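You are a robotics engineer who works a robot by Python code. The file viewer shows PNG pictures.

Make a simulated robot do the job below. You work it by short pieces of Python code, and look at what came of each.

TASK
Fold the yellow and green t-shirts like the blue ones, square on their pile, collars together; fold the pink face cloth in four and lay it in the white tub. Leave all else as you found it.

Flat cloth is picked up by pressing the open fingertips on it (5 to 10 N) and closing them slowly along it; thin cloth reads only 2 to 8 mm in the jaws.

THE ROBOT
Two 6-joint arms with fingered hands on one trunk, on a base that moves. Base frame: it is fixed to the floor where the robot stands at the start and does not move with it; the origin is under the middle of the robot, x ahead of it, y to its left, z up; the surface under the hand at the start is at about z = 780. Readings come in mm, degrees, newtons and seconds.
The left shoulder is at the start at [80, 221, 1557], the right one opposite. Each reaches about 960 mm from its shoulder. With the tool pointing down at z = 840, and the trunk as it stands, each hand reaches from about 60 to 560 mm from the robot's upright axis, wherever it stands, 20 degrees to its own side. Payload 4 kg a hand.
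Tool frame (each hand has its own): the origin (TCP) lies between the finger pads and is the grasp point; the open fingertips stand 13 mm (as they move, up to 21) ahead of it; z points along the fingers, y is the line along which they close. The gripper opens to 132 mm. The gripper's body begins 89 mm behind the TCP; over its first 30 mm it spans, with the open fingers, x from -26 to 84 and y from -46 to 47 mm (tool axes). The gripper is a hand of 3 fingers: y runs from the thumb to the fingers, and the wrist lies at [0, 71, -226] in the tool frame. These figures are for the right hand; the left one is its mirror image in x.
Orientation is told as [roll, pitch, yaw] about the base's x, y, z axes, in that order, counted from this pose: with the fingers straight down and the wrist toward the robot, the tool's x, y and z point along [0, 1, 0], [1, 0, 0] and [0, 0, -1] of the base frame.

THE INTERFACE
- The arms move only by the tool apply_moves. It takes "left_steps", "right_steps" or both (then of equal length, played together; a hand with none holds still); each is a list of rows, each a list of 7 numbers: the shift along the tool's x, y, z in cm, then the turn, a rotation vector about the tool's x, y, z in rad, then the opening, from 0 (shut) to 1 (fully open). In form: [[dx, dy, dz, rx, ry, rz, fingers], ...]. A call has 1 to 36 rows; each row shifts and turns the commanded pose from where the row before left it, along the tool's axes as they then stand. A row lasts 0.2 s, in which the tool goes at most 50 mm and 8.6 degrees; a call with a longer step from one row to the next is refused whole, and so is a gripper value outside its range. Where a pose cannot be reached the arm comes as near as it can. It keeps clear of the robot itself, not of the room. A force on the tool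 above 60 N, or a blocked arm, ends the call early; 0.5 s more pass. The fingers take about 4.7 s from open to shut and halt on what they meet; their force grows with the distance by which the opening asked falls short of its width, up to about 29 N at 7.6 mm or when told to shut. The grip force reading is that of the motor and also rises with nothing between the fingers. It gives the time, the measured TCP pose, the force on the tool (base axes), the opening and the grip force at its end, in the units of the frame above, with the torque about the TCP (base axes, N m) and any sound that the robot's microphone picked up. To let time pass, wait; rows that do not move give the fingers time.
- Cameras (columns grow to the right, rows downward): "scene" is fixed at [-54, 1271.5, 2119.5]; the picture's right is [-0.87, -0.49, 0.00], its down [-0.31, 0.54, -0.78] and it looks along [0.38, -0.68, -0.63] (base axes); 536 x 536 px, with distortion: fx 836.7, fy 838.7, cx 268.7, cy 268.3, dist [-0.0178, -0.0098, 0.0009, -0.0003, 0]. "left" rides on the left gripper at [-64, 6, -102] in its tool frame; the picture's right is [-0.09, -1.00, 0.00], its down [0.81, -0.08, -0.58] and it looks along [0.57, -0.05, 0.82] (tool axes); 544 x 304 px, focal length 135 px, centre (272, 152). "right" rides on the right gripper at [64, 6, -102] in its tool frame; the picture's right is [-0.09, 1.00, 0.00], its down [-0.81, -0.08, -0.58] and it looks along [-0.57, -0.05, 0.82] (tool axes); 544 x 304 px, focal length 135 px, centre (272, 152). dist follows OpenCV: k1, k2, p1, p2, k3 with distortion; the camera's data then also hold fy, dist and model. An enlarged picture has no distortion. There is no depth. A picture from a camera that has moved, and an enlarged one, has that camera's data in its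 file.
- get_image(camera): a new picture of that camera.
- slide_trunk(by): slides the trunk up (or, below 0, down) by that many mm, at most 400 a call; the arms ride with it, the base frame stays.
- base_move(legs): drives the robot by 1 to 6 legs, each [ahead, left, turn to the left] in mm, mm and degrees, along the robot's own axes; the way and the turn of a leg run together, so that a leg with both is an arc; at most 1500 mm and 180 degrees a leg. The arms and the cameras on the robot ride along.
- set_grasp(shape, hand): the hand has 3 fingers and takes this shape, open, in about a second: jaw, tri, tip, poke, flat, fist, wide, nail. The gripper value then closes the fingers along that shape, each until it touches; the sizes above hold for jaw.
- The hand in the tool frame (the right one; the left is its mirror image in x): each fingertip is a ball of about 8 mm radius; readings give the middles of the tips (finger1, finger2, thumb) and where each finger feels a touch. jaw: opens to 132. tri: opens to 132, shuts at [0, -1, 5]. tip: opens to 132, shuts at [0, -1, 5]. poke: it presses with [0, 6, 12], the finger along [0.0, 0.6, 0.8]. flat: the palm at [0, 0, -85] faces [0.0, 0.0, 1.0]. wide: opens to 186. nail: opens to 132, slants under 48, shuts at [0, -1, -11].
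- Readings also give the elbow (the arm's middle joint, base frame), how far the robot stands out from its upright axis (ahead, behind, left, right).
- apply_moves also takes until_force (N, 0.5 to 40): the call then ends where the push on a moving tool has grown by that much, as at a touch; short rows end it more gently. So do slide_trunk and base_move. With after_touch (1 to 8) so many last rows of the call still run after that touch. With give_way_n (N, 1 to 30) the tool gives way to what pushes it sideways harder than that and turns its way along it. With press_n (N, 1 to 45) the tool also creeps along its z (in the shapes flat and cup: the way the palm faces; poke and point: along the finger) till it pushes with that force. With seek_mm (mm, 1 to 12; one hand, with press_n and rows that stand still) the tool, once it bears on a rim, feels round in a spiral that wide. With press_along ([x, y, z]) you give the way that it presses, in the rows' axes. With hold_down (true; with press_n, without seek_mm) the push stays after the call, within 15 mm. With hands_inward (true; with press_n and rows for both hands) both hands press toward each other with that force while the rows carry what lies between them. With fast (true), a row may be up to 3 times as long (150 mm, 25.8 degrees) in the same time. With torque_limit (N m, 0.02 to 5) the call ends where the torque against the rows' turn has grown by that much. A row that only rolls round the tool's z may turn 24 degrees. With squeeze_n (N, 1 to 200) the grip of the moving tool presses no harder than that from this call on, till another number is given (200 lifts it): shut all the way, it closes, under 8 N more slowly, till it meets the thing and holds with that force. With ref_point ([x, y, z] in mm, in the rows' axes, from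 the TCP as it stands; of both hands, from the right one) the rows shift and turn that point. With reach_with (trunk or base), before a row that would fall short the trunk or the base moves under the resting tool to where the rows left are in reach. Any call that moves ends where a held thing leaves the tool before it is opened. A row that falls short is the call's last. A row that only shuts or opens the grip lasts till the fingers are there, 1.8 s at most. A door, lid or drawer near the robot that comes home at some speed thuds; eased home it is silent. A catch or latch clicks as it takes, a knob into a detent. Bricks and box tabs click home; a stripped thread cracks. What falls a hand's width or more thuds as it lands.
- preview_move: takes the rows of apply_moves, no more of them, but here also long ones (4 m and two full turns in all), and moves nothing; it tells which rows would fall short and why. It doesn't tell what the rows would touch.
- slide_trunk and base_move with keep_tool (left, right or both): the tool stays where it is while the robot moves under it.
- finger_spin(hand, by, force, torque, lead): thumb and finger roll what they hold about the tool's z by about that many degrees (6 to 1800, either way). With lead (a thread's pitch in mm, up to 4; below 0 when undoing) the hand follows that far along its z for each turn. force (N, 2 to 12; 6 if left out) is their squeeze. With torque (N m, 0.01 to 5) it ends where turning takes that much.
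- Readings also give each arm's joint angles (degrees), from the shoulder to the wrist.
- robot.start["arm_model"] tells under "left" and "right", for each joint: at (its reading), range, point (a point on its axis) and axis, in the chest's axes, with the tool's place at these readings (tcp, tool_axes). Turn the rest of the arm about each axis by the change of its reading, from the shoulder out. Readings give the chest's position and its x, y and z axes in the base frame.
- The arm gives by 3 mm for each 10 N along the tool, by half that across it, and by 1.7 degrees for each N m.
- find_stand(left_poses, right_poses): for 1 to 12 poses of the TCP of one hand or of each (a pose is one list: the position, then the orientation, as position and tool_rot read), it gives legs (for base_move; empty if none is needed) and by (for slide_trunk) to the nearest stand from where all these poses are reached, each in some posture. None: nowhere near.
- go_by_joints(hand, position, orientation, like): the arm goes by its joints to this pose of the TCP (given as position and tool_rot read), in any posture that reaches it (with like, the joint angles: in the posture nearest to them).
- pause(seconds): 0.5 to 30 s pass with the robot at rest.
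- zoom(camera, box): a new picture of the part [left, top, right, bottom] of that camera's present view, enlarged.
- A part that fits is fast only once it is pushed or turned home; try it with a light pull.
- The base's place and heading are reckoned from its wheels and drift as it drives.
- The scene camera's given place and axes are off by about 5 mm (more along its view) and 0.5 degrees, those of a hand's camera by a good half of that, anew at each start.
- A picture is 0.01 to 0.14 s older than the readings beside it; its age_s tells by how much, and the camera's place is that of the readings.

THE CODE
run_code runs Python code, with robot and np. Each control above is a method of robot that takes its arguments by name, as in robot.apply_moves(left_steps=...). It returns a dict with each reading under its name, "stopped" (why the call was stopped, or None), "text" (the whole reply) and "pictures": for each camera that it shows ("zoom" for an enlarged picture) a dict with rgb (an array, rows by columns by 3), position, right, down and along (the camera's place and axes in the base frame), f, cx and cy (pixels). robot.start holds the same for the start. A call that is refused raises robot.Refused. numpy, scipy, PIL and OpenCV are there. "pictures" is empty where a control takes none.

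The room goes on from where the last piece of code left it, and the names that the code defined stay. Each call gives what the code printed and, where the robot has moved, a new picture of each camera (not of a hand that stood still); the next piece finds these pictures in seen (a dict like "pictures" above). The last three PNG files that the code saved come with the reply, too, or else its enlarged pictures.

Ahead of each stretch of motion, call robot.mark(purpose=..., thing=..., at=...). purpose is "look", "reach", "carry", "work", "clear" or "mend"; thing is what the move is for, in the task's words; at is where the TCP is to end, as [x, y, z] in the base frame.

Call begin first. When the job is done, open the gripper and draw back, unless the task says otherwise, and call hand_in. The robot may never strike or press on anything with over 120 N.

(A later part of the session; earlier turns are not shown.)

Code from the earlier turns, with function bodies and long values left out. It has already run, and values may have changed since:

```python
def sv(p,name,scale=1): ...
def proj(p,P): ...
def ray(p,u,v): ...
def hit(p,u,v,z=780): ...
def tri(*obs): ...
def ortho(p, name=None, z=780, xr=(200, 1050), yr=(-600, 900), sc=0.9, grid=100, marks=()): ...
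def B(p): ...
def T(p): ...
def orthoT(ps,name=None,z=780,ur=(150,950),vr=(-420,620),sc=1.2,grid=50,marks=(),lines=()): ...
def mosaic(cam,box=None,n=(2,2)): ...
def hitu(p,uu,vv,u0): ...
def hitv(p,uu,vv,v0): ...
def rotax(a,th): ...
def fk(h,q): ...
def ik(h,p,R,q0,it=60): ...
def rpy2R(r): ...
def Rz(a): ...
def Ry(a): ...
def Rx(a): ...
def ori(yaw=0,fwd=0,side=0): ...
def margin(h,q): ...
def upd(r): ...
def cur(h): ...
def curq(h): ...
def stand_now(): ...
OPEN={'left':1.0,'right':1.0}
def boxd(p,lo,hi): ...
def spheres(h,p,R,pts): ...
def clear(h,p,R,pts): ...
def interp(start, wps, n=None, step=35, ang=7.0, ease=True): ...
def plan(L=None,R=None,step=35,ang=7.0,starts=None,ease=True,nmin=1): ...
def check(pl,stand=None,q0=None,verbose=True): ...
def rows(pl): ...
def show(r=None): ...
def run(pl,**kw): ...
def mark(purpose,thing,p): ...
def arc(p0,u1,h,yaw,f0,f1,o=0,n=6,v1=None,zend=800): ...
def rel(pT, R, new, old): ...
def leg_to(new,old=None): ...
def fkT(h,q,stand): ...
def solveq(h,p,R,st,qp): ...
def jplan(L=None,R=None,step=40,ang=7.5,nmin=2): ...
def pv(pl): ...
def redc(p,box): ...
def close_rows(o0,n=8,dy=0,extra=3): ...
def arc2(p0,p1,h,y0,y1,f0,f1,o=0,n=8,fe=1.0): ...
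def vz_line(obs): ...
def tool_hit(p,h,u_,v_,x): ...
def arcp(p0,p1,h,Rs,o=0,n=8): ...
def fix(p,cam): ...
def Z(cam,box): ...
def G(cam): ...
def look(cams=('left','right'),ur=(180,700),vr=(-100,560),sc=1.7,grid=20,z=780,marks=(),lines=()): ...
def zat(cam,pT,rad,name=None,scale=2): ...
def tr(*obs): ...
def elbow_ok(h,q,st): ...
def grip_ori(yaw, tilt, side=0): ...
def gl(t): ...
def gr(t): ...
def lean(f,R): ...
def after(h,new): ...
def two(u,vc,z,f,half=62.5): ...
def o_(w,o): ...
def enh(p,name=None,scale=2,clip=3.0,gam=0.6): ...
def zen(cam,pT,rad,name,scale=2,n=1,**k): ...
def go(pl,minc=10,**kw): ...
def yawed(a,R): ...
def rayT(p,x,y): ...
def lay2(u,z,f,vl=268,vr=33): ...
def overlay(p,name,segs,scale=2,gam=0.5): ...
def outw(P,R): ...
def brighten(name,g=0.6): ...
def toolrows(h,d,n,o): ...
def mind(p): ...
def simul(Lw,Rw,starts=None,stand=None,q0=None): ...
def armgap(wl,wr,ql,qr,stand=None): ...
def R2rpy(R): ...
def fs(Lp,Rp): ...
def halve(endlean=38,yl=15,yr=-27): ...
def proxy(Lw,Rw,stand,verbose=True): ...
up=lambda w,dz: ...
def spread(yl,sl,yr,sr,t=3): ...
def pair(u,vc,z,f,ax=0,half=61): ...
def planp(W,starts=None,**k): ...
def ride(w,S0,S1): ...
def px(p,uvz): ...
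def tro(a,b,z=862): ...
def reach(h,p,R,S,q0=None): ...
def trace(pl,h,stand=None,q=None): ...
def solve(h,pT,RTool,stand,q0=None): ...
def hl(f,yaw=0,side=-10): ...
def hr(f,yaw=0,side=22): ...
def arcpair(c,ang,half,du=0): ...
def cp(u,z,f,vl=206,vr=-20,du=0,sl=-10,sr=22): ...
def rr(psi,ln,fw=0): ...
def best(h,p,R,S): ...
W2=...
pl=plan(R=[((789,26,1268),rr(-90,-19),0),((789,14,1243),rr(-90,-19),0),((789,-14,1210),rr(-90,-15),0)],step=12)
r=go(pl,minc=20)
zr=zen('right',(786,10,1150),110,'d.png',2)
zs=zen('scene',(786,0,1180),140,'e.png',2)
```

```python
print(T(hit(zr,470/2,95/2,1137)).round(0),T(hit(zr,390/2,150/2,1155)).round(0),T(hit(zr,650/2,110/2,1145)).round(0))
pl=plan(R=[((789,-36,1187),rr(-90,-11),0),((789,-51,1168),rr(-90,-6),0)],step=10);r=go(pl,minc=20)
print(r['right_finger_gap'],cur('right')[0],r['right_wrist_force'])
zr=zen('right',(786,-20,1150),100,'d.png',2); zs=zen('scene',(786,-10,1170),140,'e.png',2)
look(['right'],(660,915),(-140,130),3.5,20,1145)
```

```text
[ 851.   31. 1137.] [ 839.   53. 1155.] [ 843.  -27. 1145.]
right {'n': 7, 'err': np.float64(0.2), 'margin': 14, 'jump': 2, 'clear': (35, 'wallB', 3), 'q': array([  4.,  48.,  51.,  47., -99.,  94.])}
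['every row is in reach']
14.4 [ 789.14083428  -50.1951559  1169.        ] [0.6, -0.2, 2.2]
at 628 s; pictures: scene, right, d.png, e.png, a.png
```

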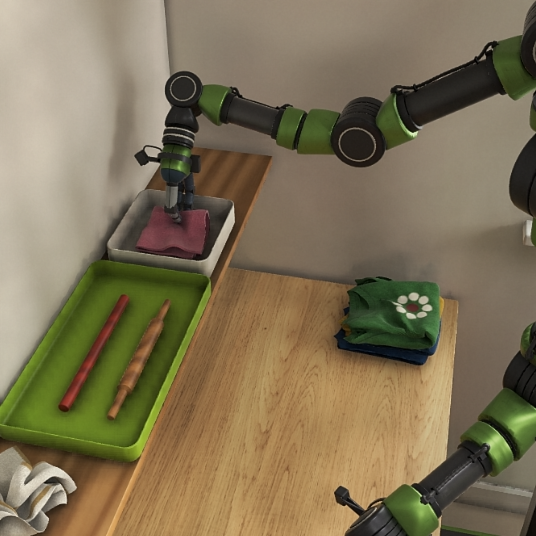

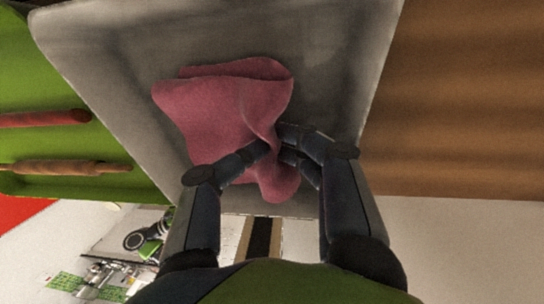

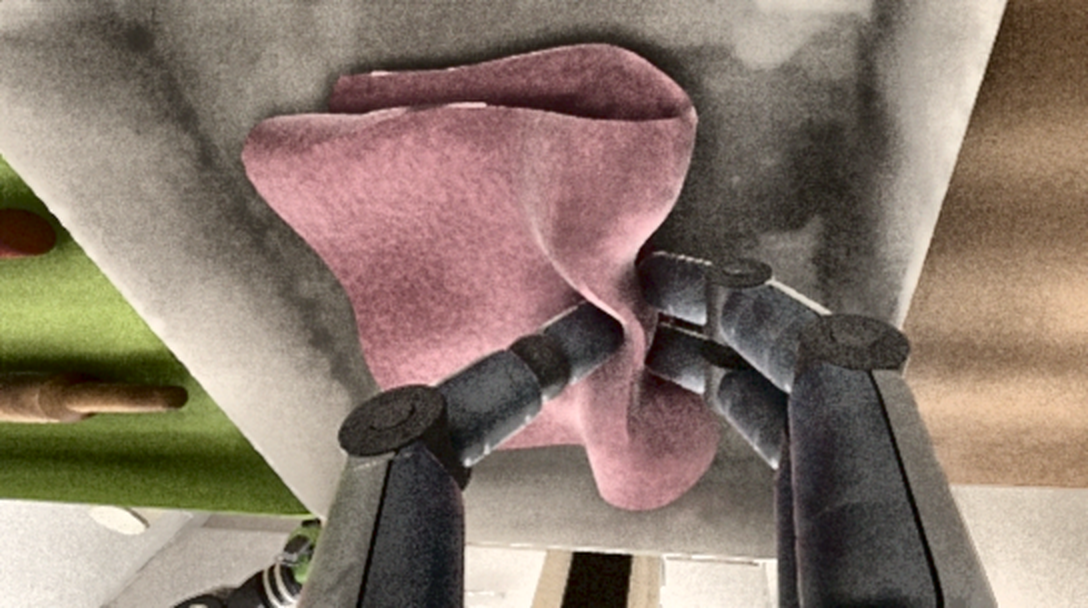

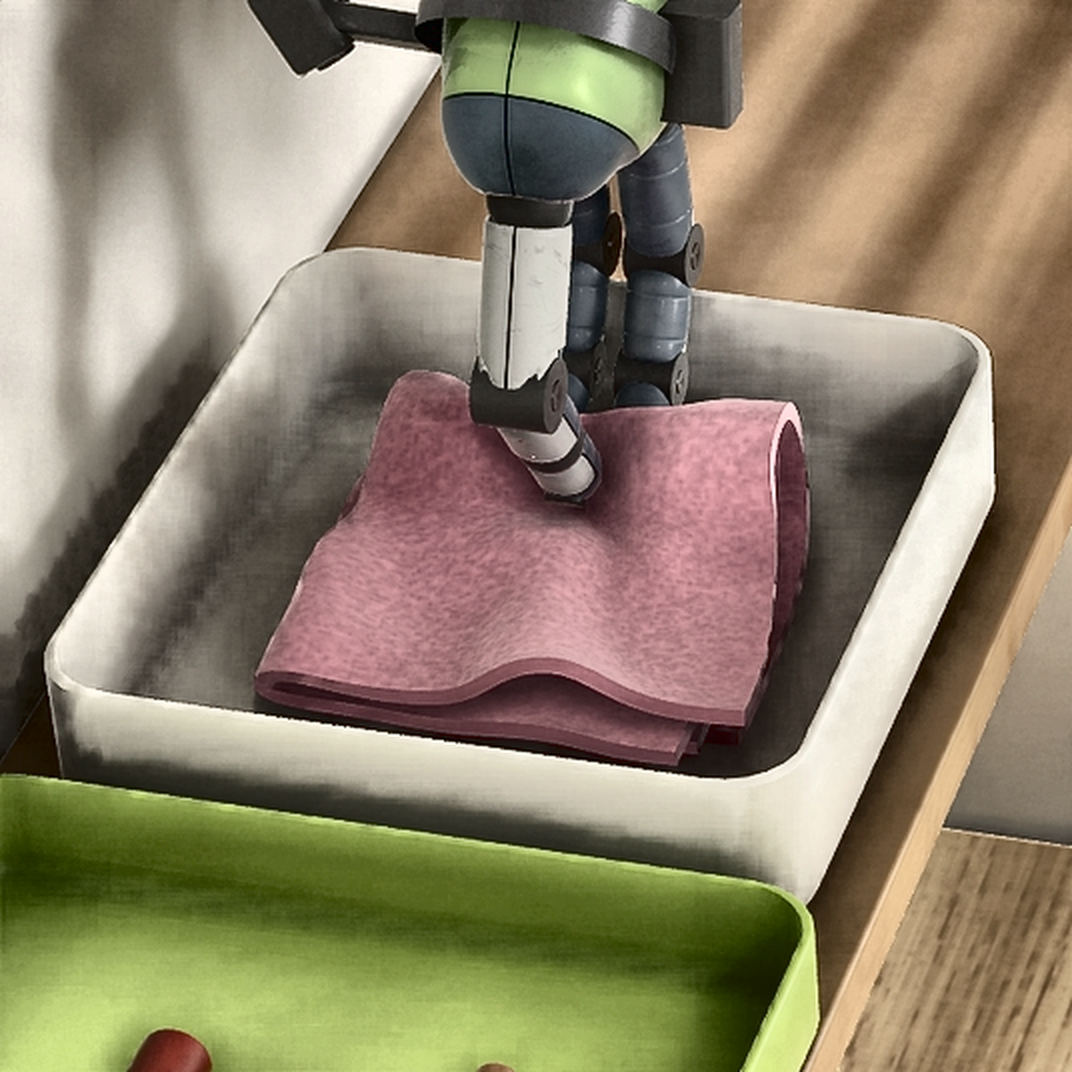

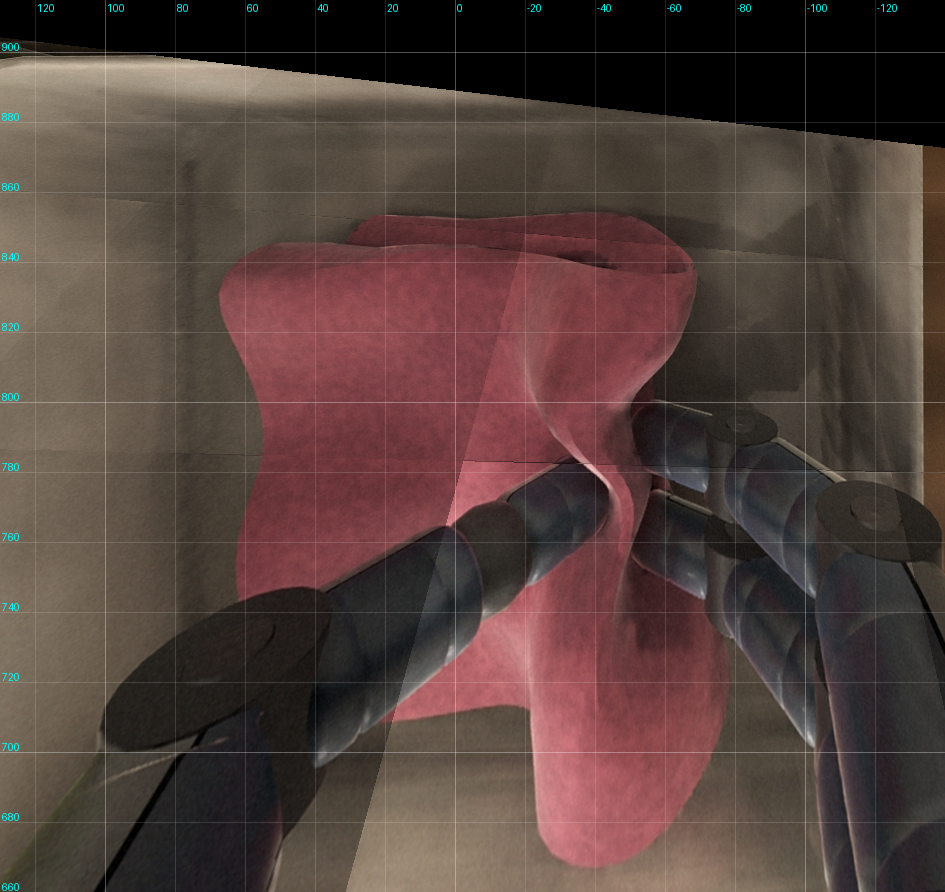

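```python
mark('clear','pink face cloth',(780,-45,1260))
OPEN['right']=0.09
pl=plan(R=[((789,-55,1174),rr(-90,-4),0.22)],nmin=4,ease=False);r=go(pl,minc=20)
print(r['right_finger_gap'],cur('right')[0],r['right_wrist_force'])
pl=plan(R=[((789,-54,1195),rr(-90,-3),0.33),((786,-45,1235),rr(-90,-6),0.40),((778,-35,1275),rr(-90,-10),0.42)],step=12);r=go(pl,minc=20)
print(r['right_finger_gap'],cur('right')[0],r['right_wrist_force'])
zr=zen('right',(786,-15,1150),110,'d.png',2); zs=zen('scene',(786,-10,1160),130,'e.png',2)
look(['right'],(660,915),(-140,130),3.5,20,1148)
```

```text
right {'n': 4, 'err': np.float64(0.0), 'margin': 15, 'jump': 1, 'clear': (35, 'wallB', 3), 'q': array([   3.,   49.,   52.,   45., -100.,   95.])}
['every row is in reach']
29.1 [ 789.65612119  -55.14535583 1172.9       ] [1.3, -0.7, 0.3]
right {'n': 10, 'err': np.float64(0.1), 'margin': 6, 'jump': 2, 'clear': (34, 'wallB', 0), 'q': array([   4.,   50.,   65.,   54., -109.,  108.])}
['every row is in reach']
53.7 [ 777.47782441  -34.64220759 1274.8       ] [1.3, -1.0, -0.4]
at 631 s; pictures: scene, right, d.png, e.png, a.png
```

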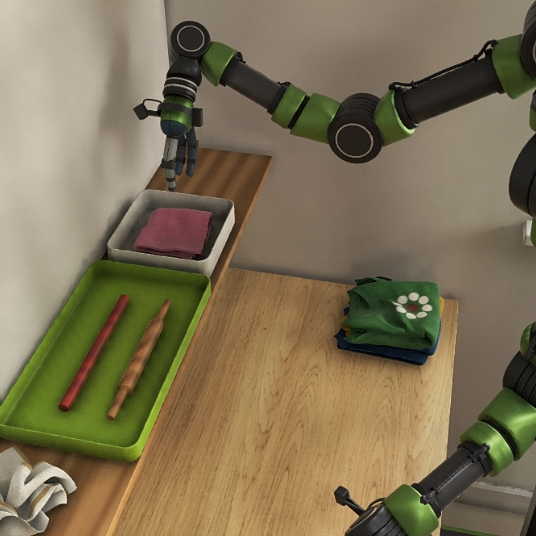

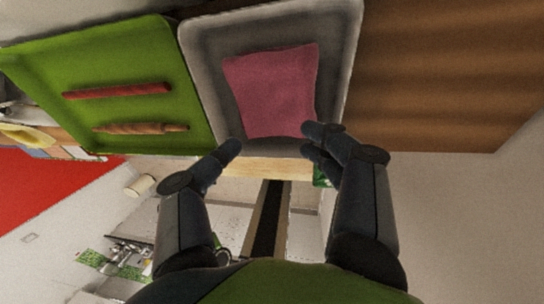

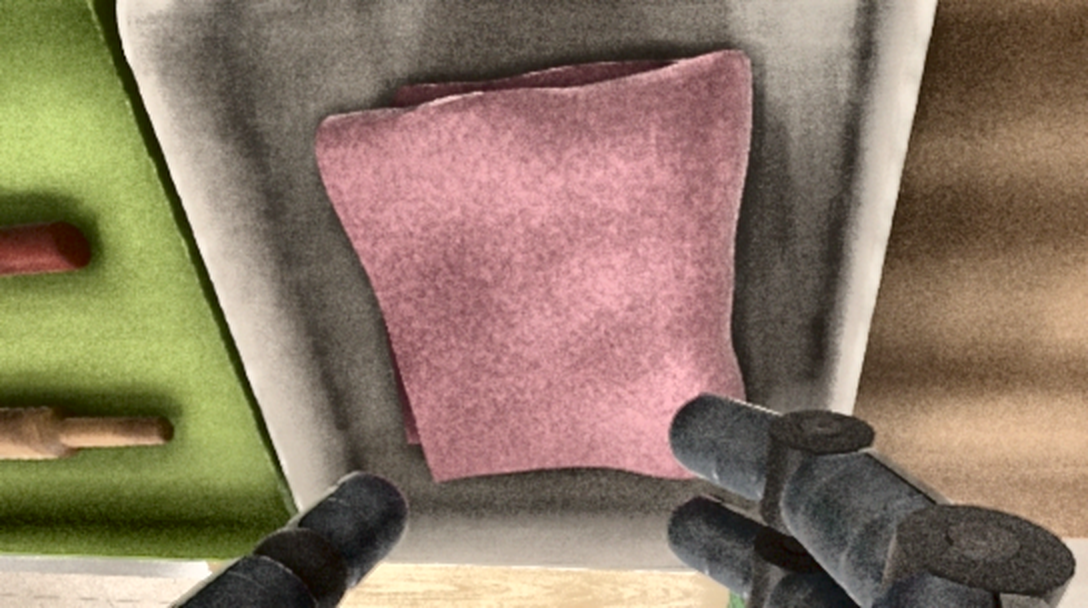

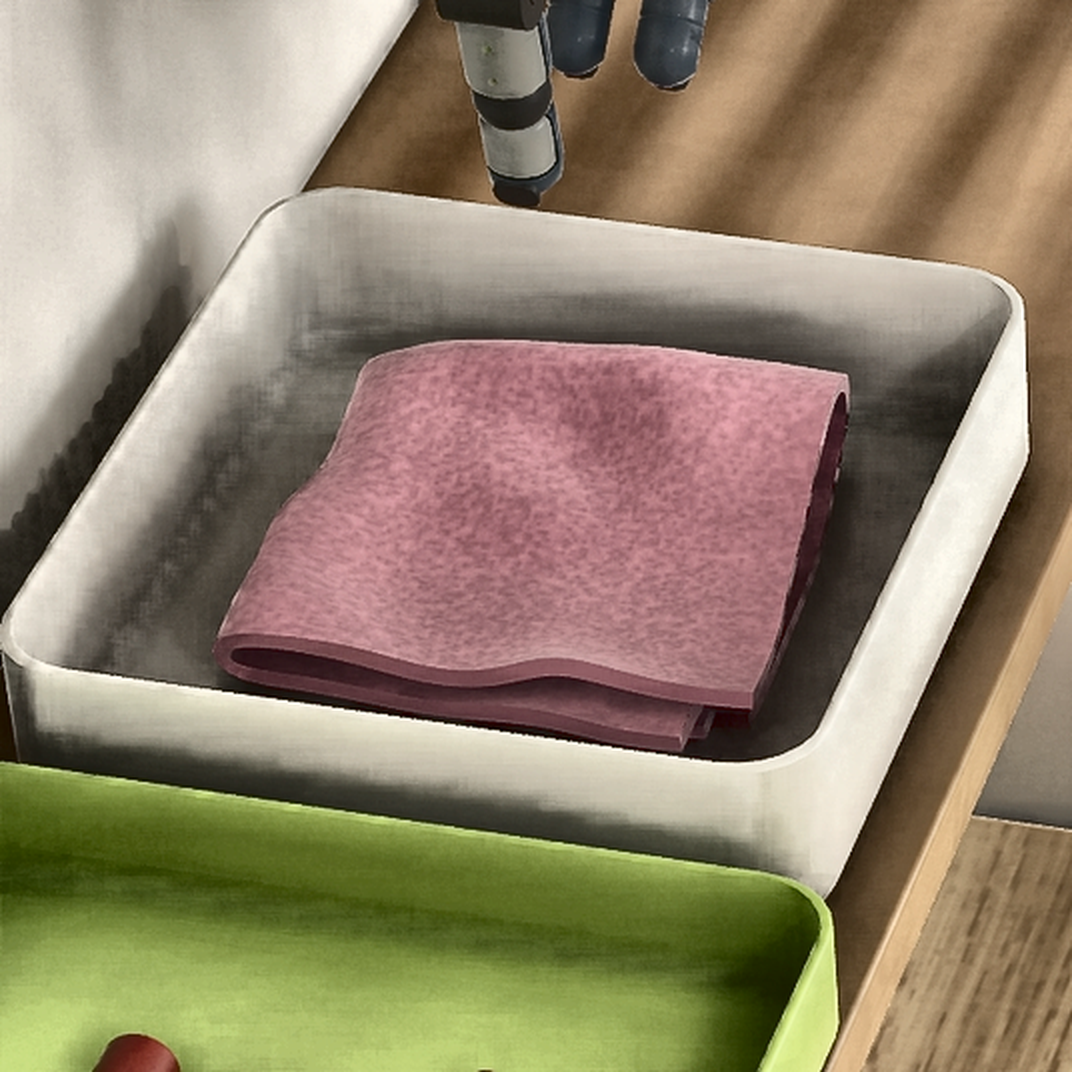

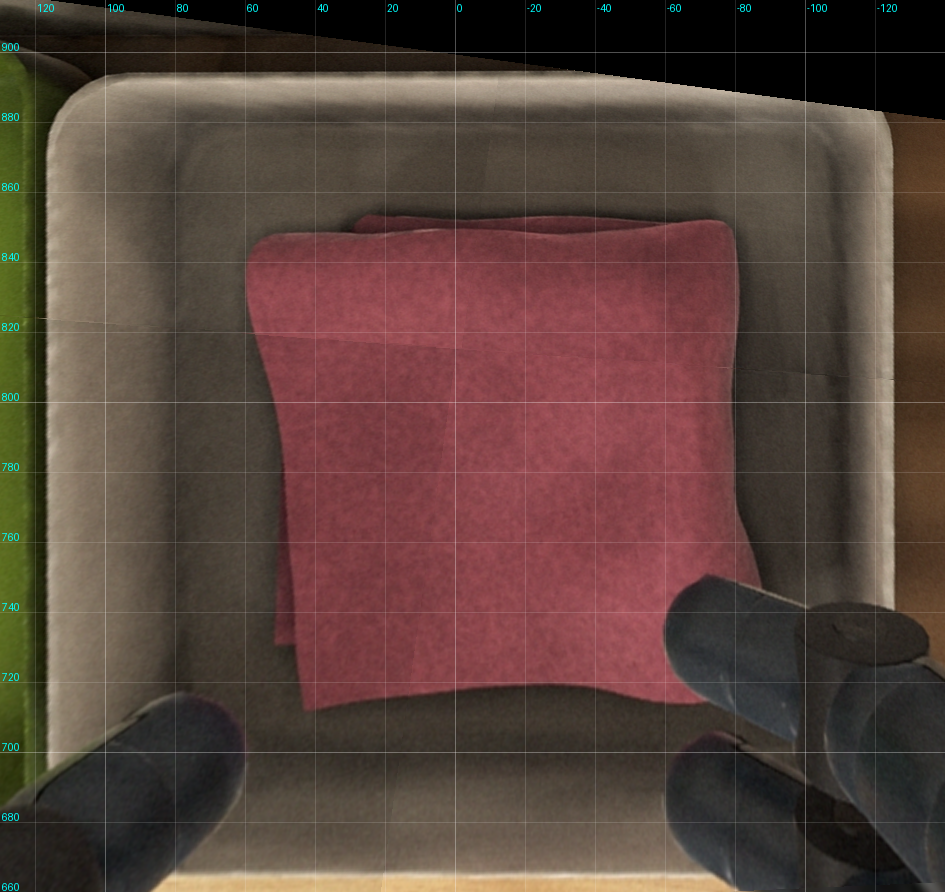

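```python
zp=zen('scene',(360,-230,840),170,'d.png',2,n=2)
zl=zen('left',(360,-230,840),170,'e.png',2,n=2) if False else None
look(['scene'],(200,540),(-400,-80),3,20,868)
pl=plan(R=[((700,-45,1280),rr(-90,-16),0.55),((560,-80,1230),rr(-88,-18),0.8),((470,-100,1130),rr(-85,-12),1.0)],step=35);trace(pl,'right')
```

```text
[ 777.  -35. 1275.] 0.0 [   4.   50.   65.   53. -109.  108.] 47 wallB
[ 761.  -36. 1277.] 0.0 [   4.   47.   71.   56. -110.  110.] 64 wallB
[ 727.  -41. 1280.] 0.0 [   6.   42.   80.   60. -113.  114.] 97 wallB
[ 695.  -46. 1280.] 0.0 [   7.   37.   88.   65. -114.  117.] 129 wallB
[ 663.  -53. 1275.] 10.9 [   9.   33.   95.   67. -115.  120.] 154 wallR
[ 631.  -61. 1265.] 23.0 [  11.   28.  101.   69. -115.  121.] 144 wallR
[ 600.  -70. 1252.] 33.5 [  12.   24.  106.   71. -115.  120.] 134 wallR
[ 571.  -77. 1237.] 42.5 [  14.   19.  110.   72. -115.  119.] 124 wallR
[ 546.  -83. 1220.] 52.7 [  16.   15.  113.   72. -115.  118.] 120 wallR
[ 522.  -89. 1199.] 62.0 [  17.   11.  116.   70. -115.  114.] 119 wallR
[ 500.  -94. 1174.] 67.2 [  18.    7.  117.   67. -115.  110.] 119 wallR
[ 479.  -98. 1145.] 67.2 [  19.    2.  118.   64. -115.  104.] 120 wallR
[ 470. -100. 1130.] 65.1 [  19.    0.  118.   61. -115.  101.] 121 wallR
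at 631 s; pictures: d.png, a.png
```

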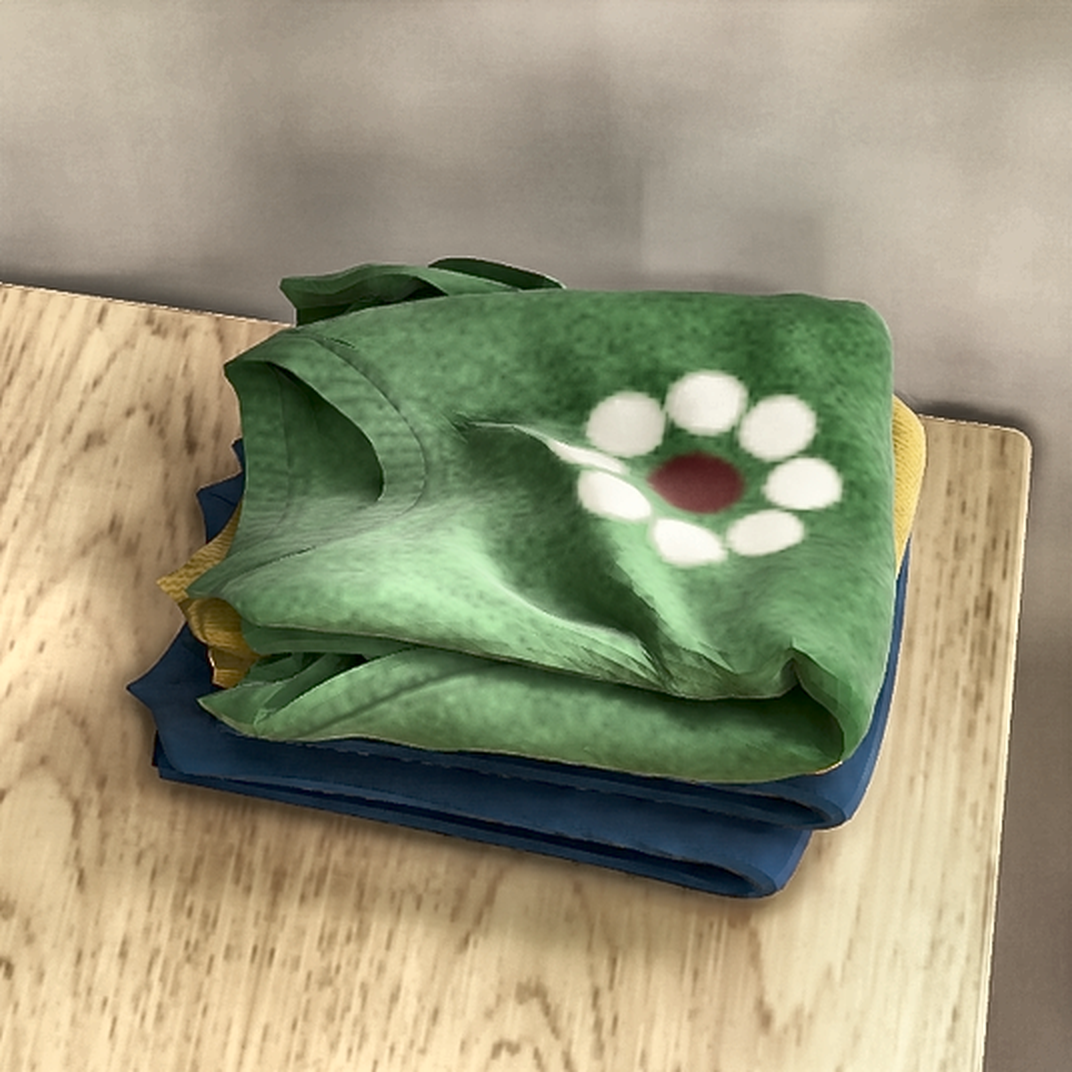

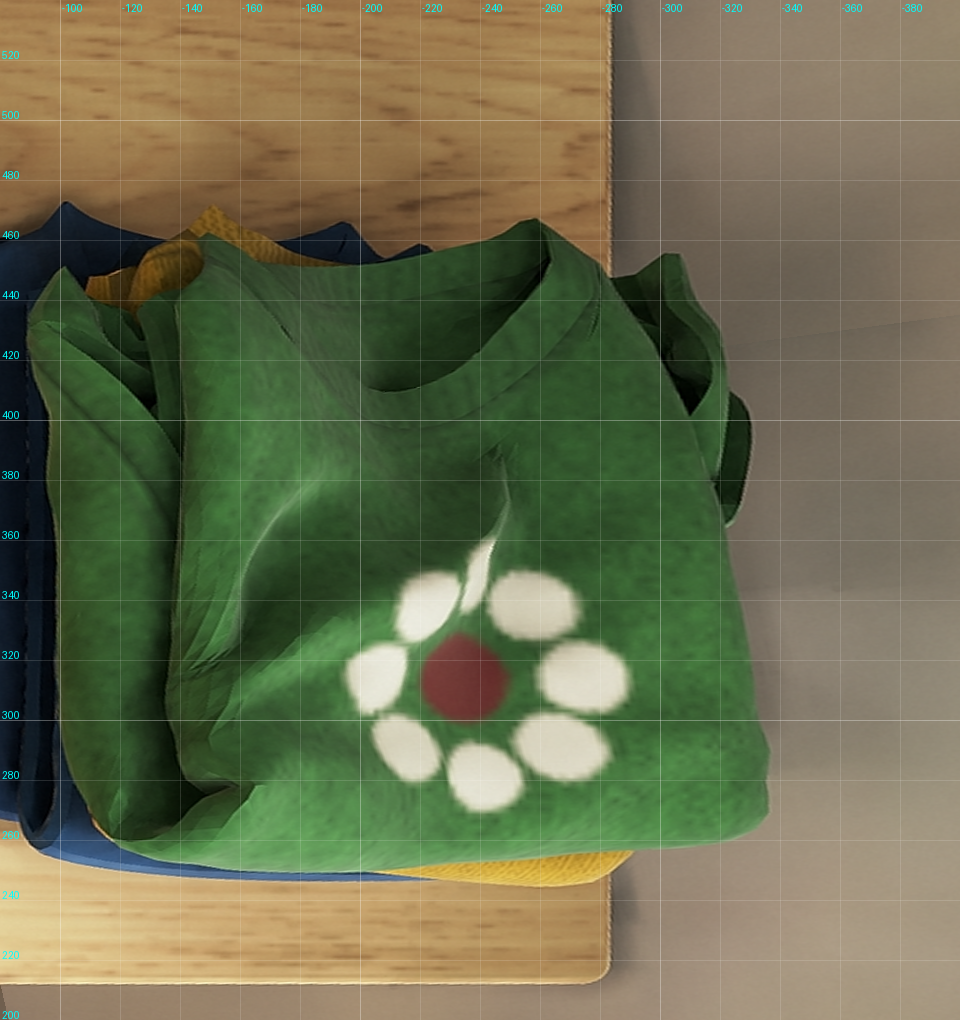

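```python
Wd=[((700,-15,1280),rr(-92,-20),0.55),((590,10,1245),rr(-94,-24),0.8),((500,20,1160),rr(-96,-22),1.0)]
pl=plan(R=Wd,step=32);rs=check(pl)
pL,RL=cur('left')
if rs['right']['err']<2:
    mark('clear','pink face cloth',(500,20,1160))
    rw=rows(pl)['right_steps'];n=len(rw)
    lw=[[0,0,0,0,0,0,float(0.3+0.7*(i+1)/n)] for i in range(n)]
    print(robot.preview_move(right_steps=rw)['text'][:200])
    r=upd(robot.apply_moves(right_steps=rw,left_steps=lw));OPEN['left']=OPEN['right']=1.0
    print(r['stopped'],cur('right')[0],cur('left')[0],r['left_finger_gap'],r['right_finger_gap'])
    zt=zen('scene',(786,-10,1160),150,'d.png',2,n=2)
    zr=zen('right',(360,-230,850),170,'e.png',2,n=2)
    from PIL import Image
    a=robot.start['pictures']['scene']['rgb'];b=robot.get_image(camera='scene')['pictures']['scene']['rgb']
    Image.fromarray(np.hstack([a,b]).astype(np.uint8)).resize((1608,804),Image.LANCZOS).save('f.png')
```

```text
right {'n': 12, 'err': np.float64(0.0), 'margin': 5, 'jump': 9, 'clear': (47, 'wallB', 0), 'q': array([   4.,   -2.,  121.,   65., -102.,  117.])}
every row is in reach
right fingertips at the last pose, as now bent (base frame): [[491.0, 134.0, 1142.0], [467.0, 130.0, 1142.0], [467.0, 196.0, 1169.0]]
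None [ 500.11818965   20.50308234 1159.5       ] [357.08801998 424.56523173 897.6       ] 132.0 132.0
at 635 s; pictures: scene, right, left, d.png, e.png, f.png
```

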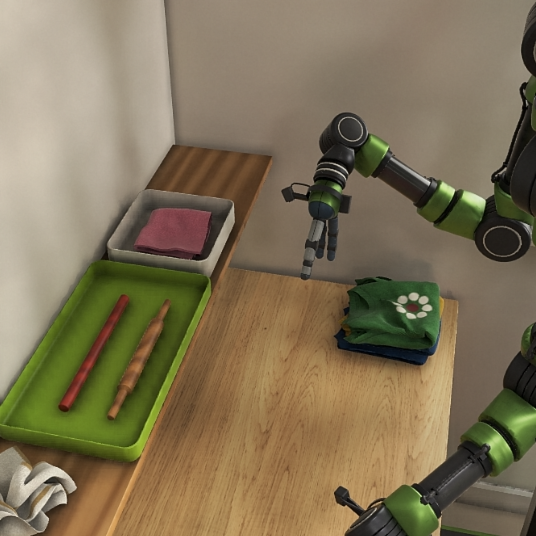

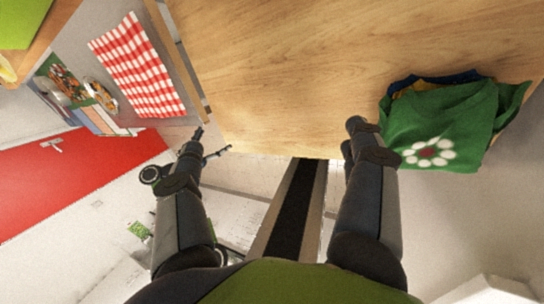

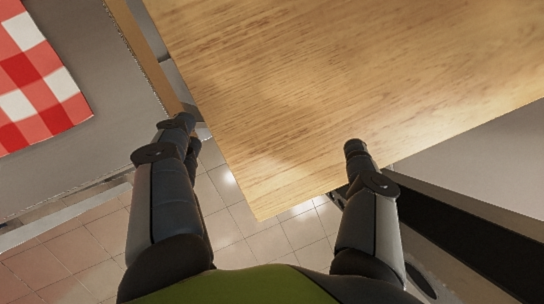

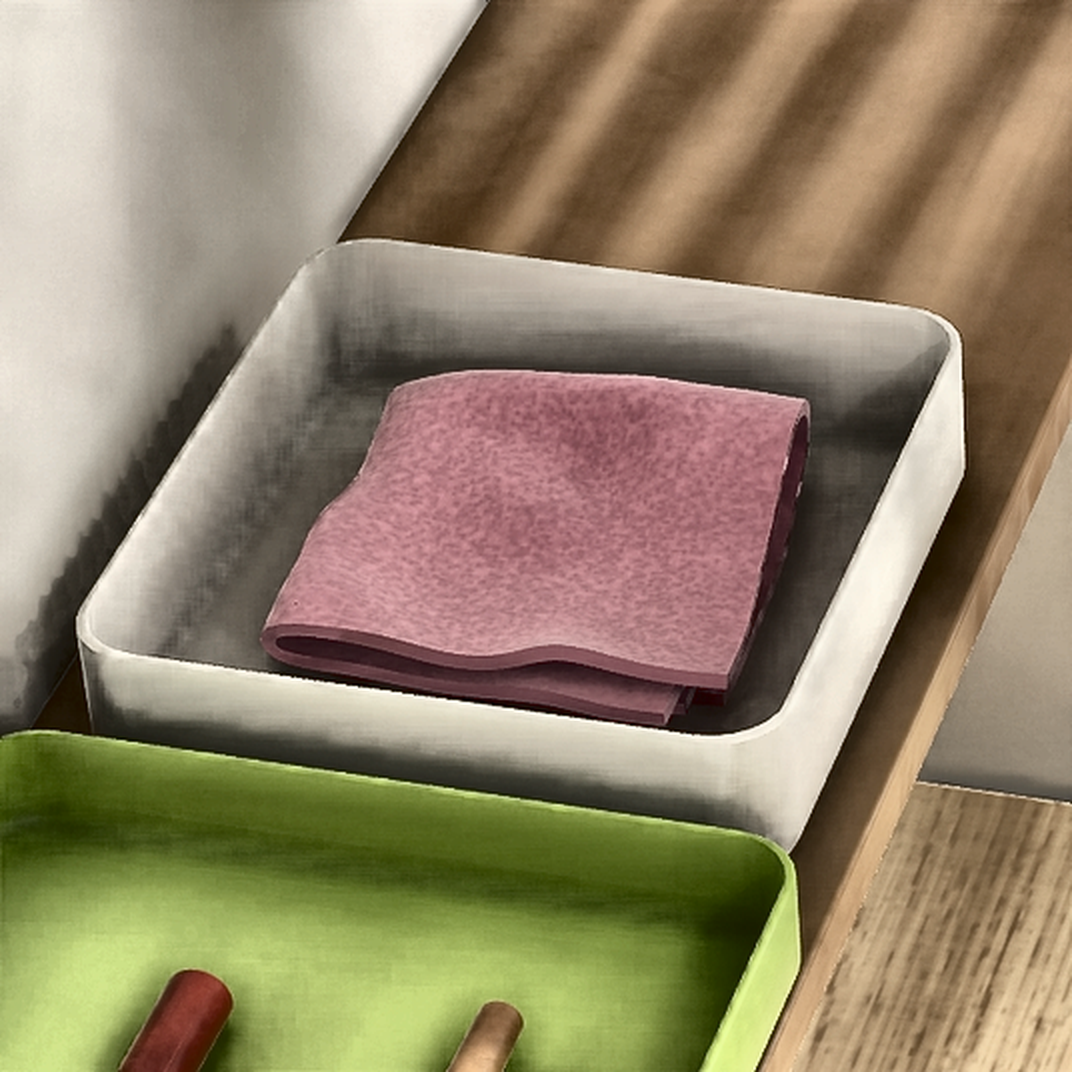

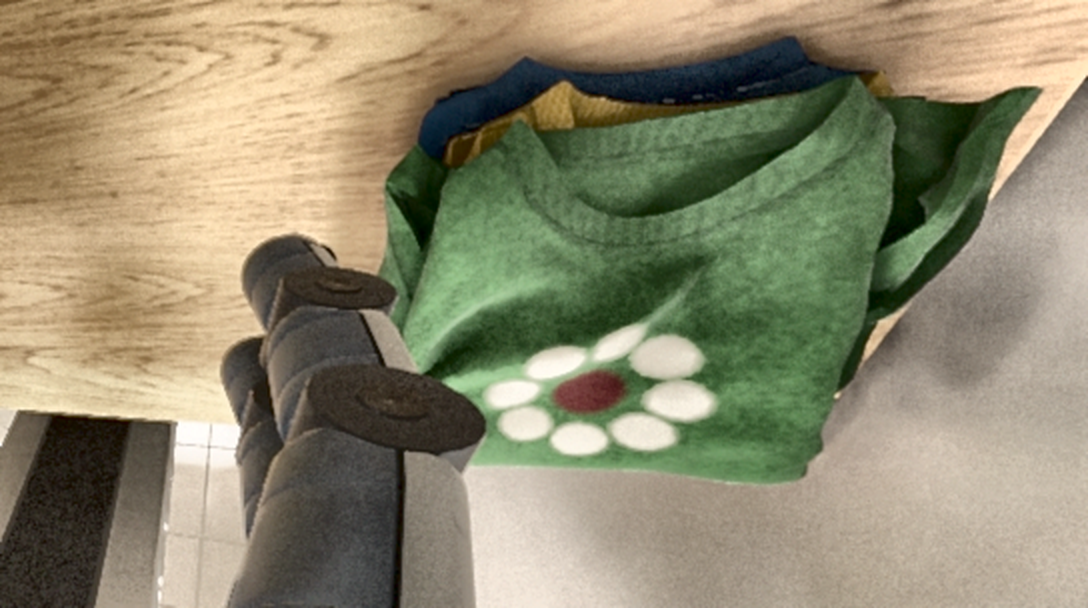

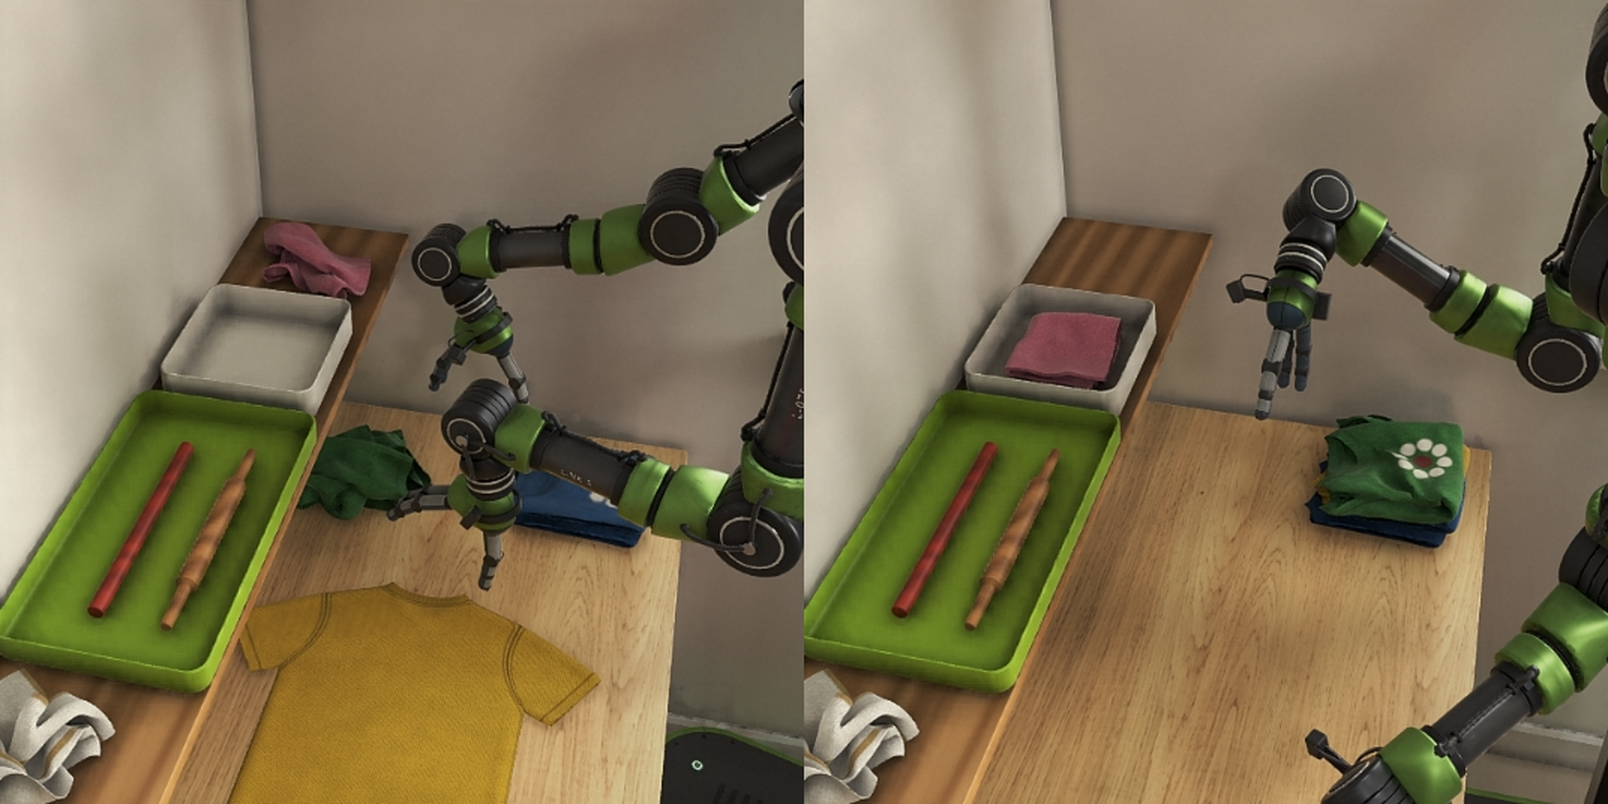

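```python
print('green lower far-right');tr((zr,1038,88),(zp,282,280))
print('green collar right');tr((zr,858,77),(zp,224,365))
print('green collar left');tr((zr,520,121),(zp,188,594))
print('green lower far-left');tr((zr,412,148),(zp,198,700))
print('green near-right');tr((zr,808,476),(zp,880,310))
print('yellow collar left');tr((zr,565,81),(zp,157,585))
print('blue collar left');tr((zr,527,58),(zp,127,688))
print('blue collar right');tr((zr,793,37),(zp,197,493))
print('blue far-left');tr((zr,436,103),(zp,158,770))
```

```text
green lower far-right
[ 457. -326.  852.] [0.6 0.6]
green collar right
[ 468. -274.  855.] [0.3 0.3]
green collar left
[ 463. -172.  846.] [0.7 0.7]
green lower far-left
[ 453. -132.  840.] [0.7 0.7]
green near-right
[ 263. -339.  863.] [0.1 0.1]
yellow collar left
[ 476. -190.  831.] [0.1 0.1]
blue collar left
[ 482. -187.  788.] [0.4 0.4]
blue collar right
[ 475. -286.  788.] [0.4 0.4]
blue far-left
[ 466. -150.  790.] [1.2 1.2]
at 635 s; pictures: none, as the robot has not moved
```

Request:
hand_in()

```text
Handed in.
```

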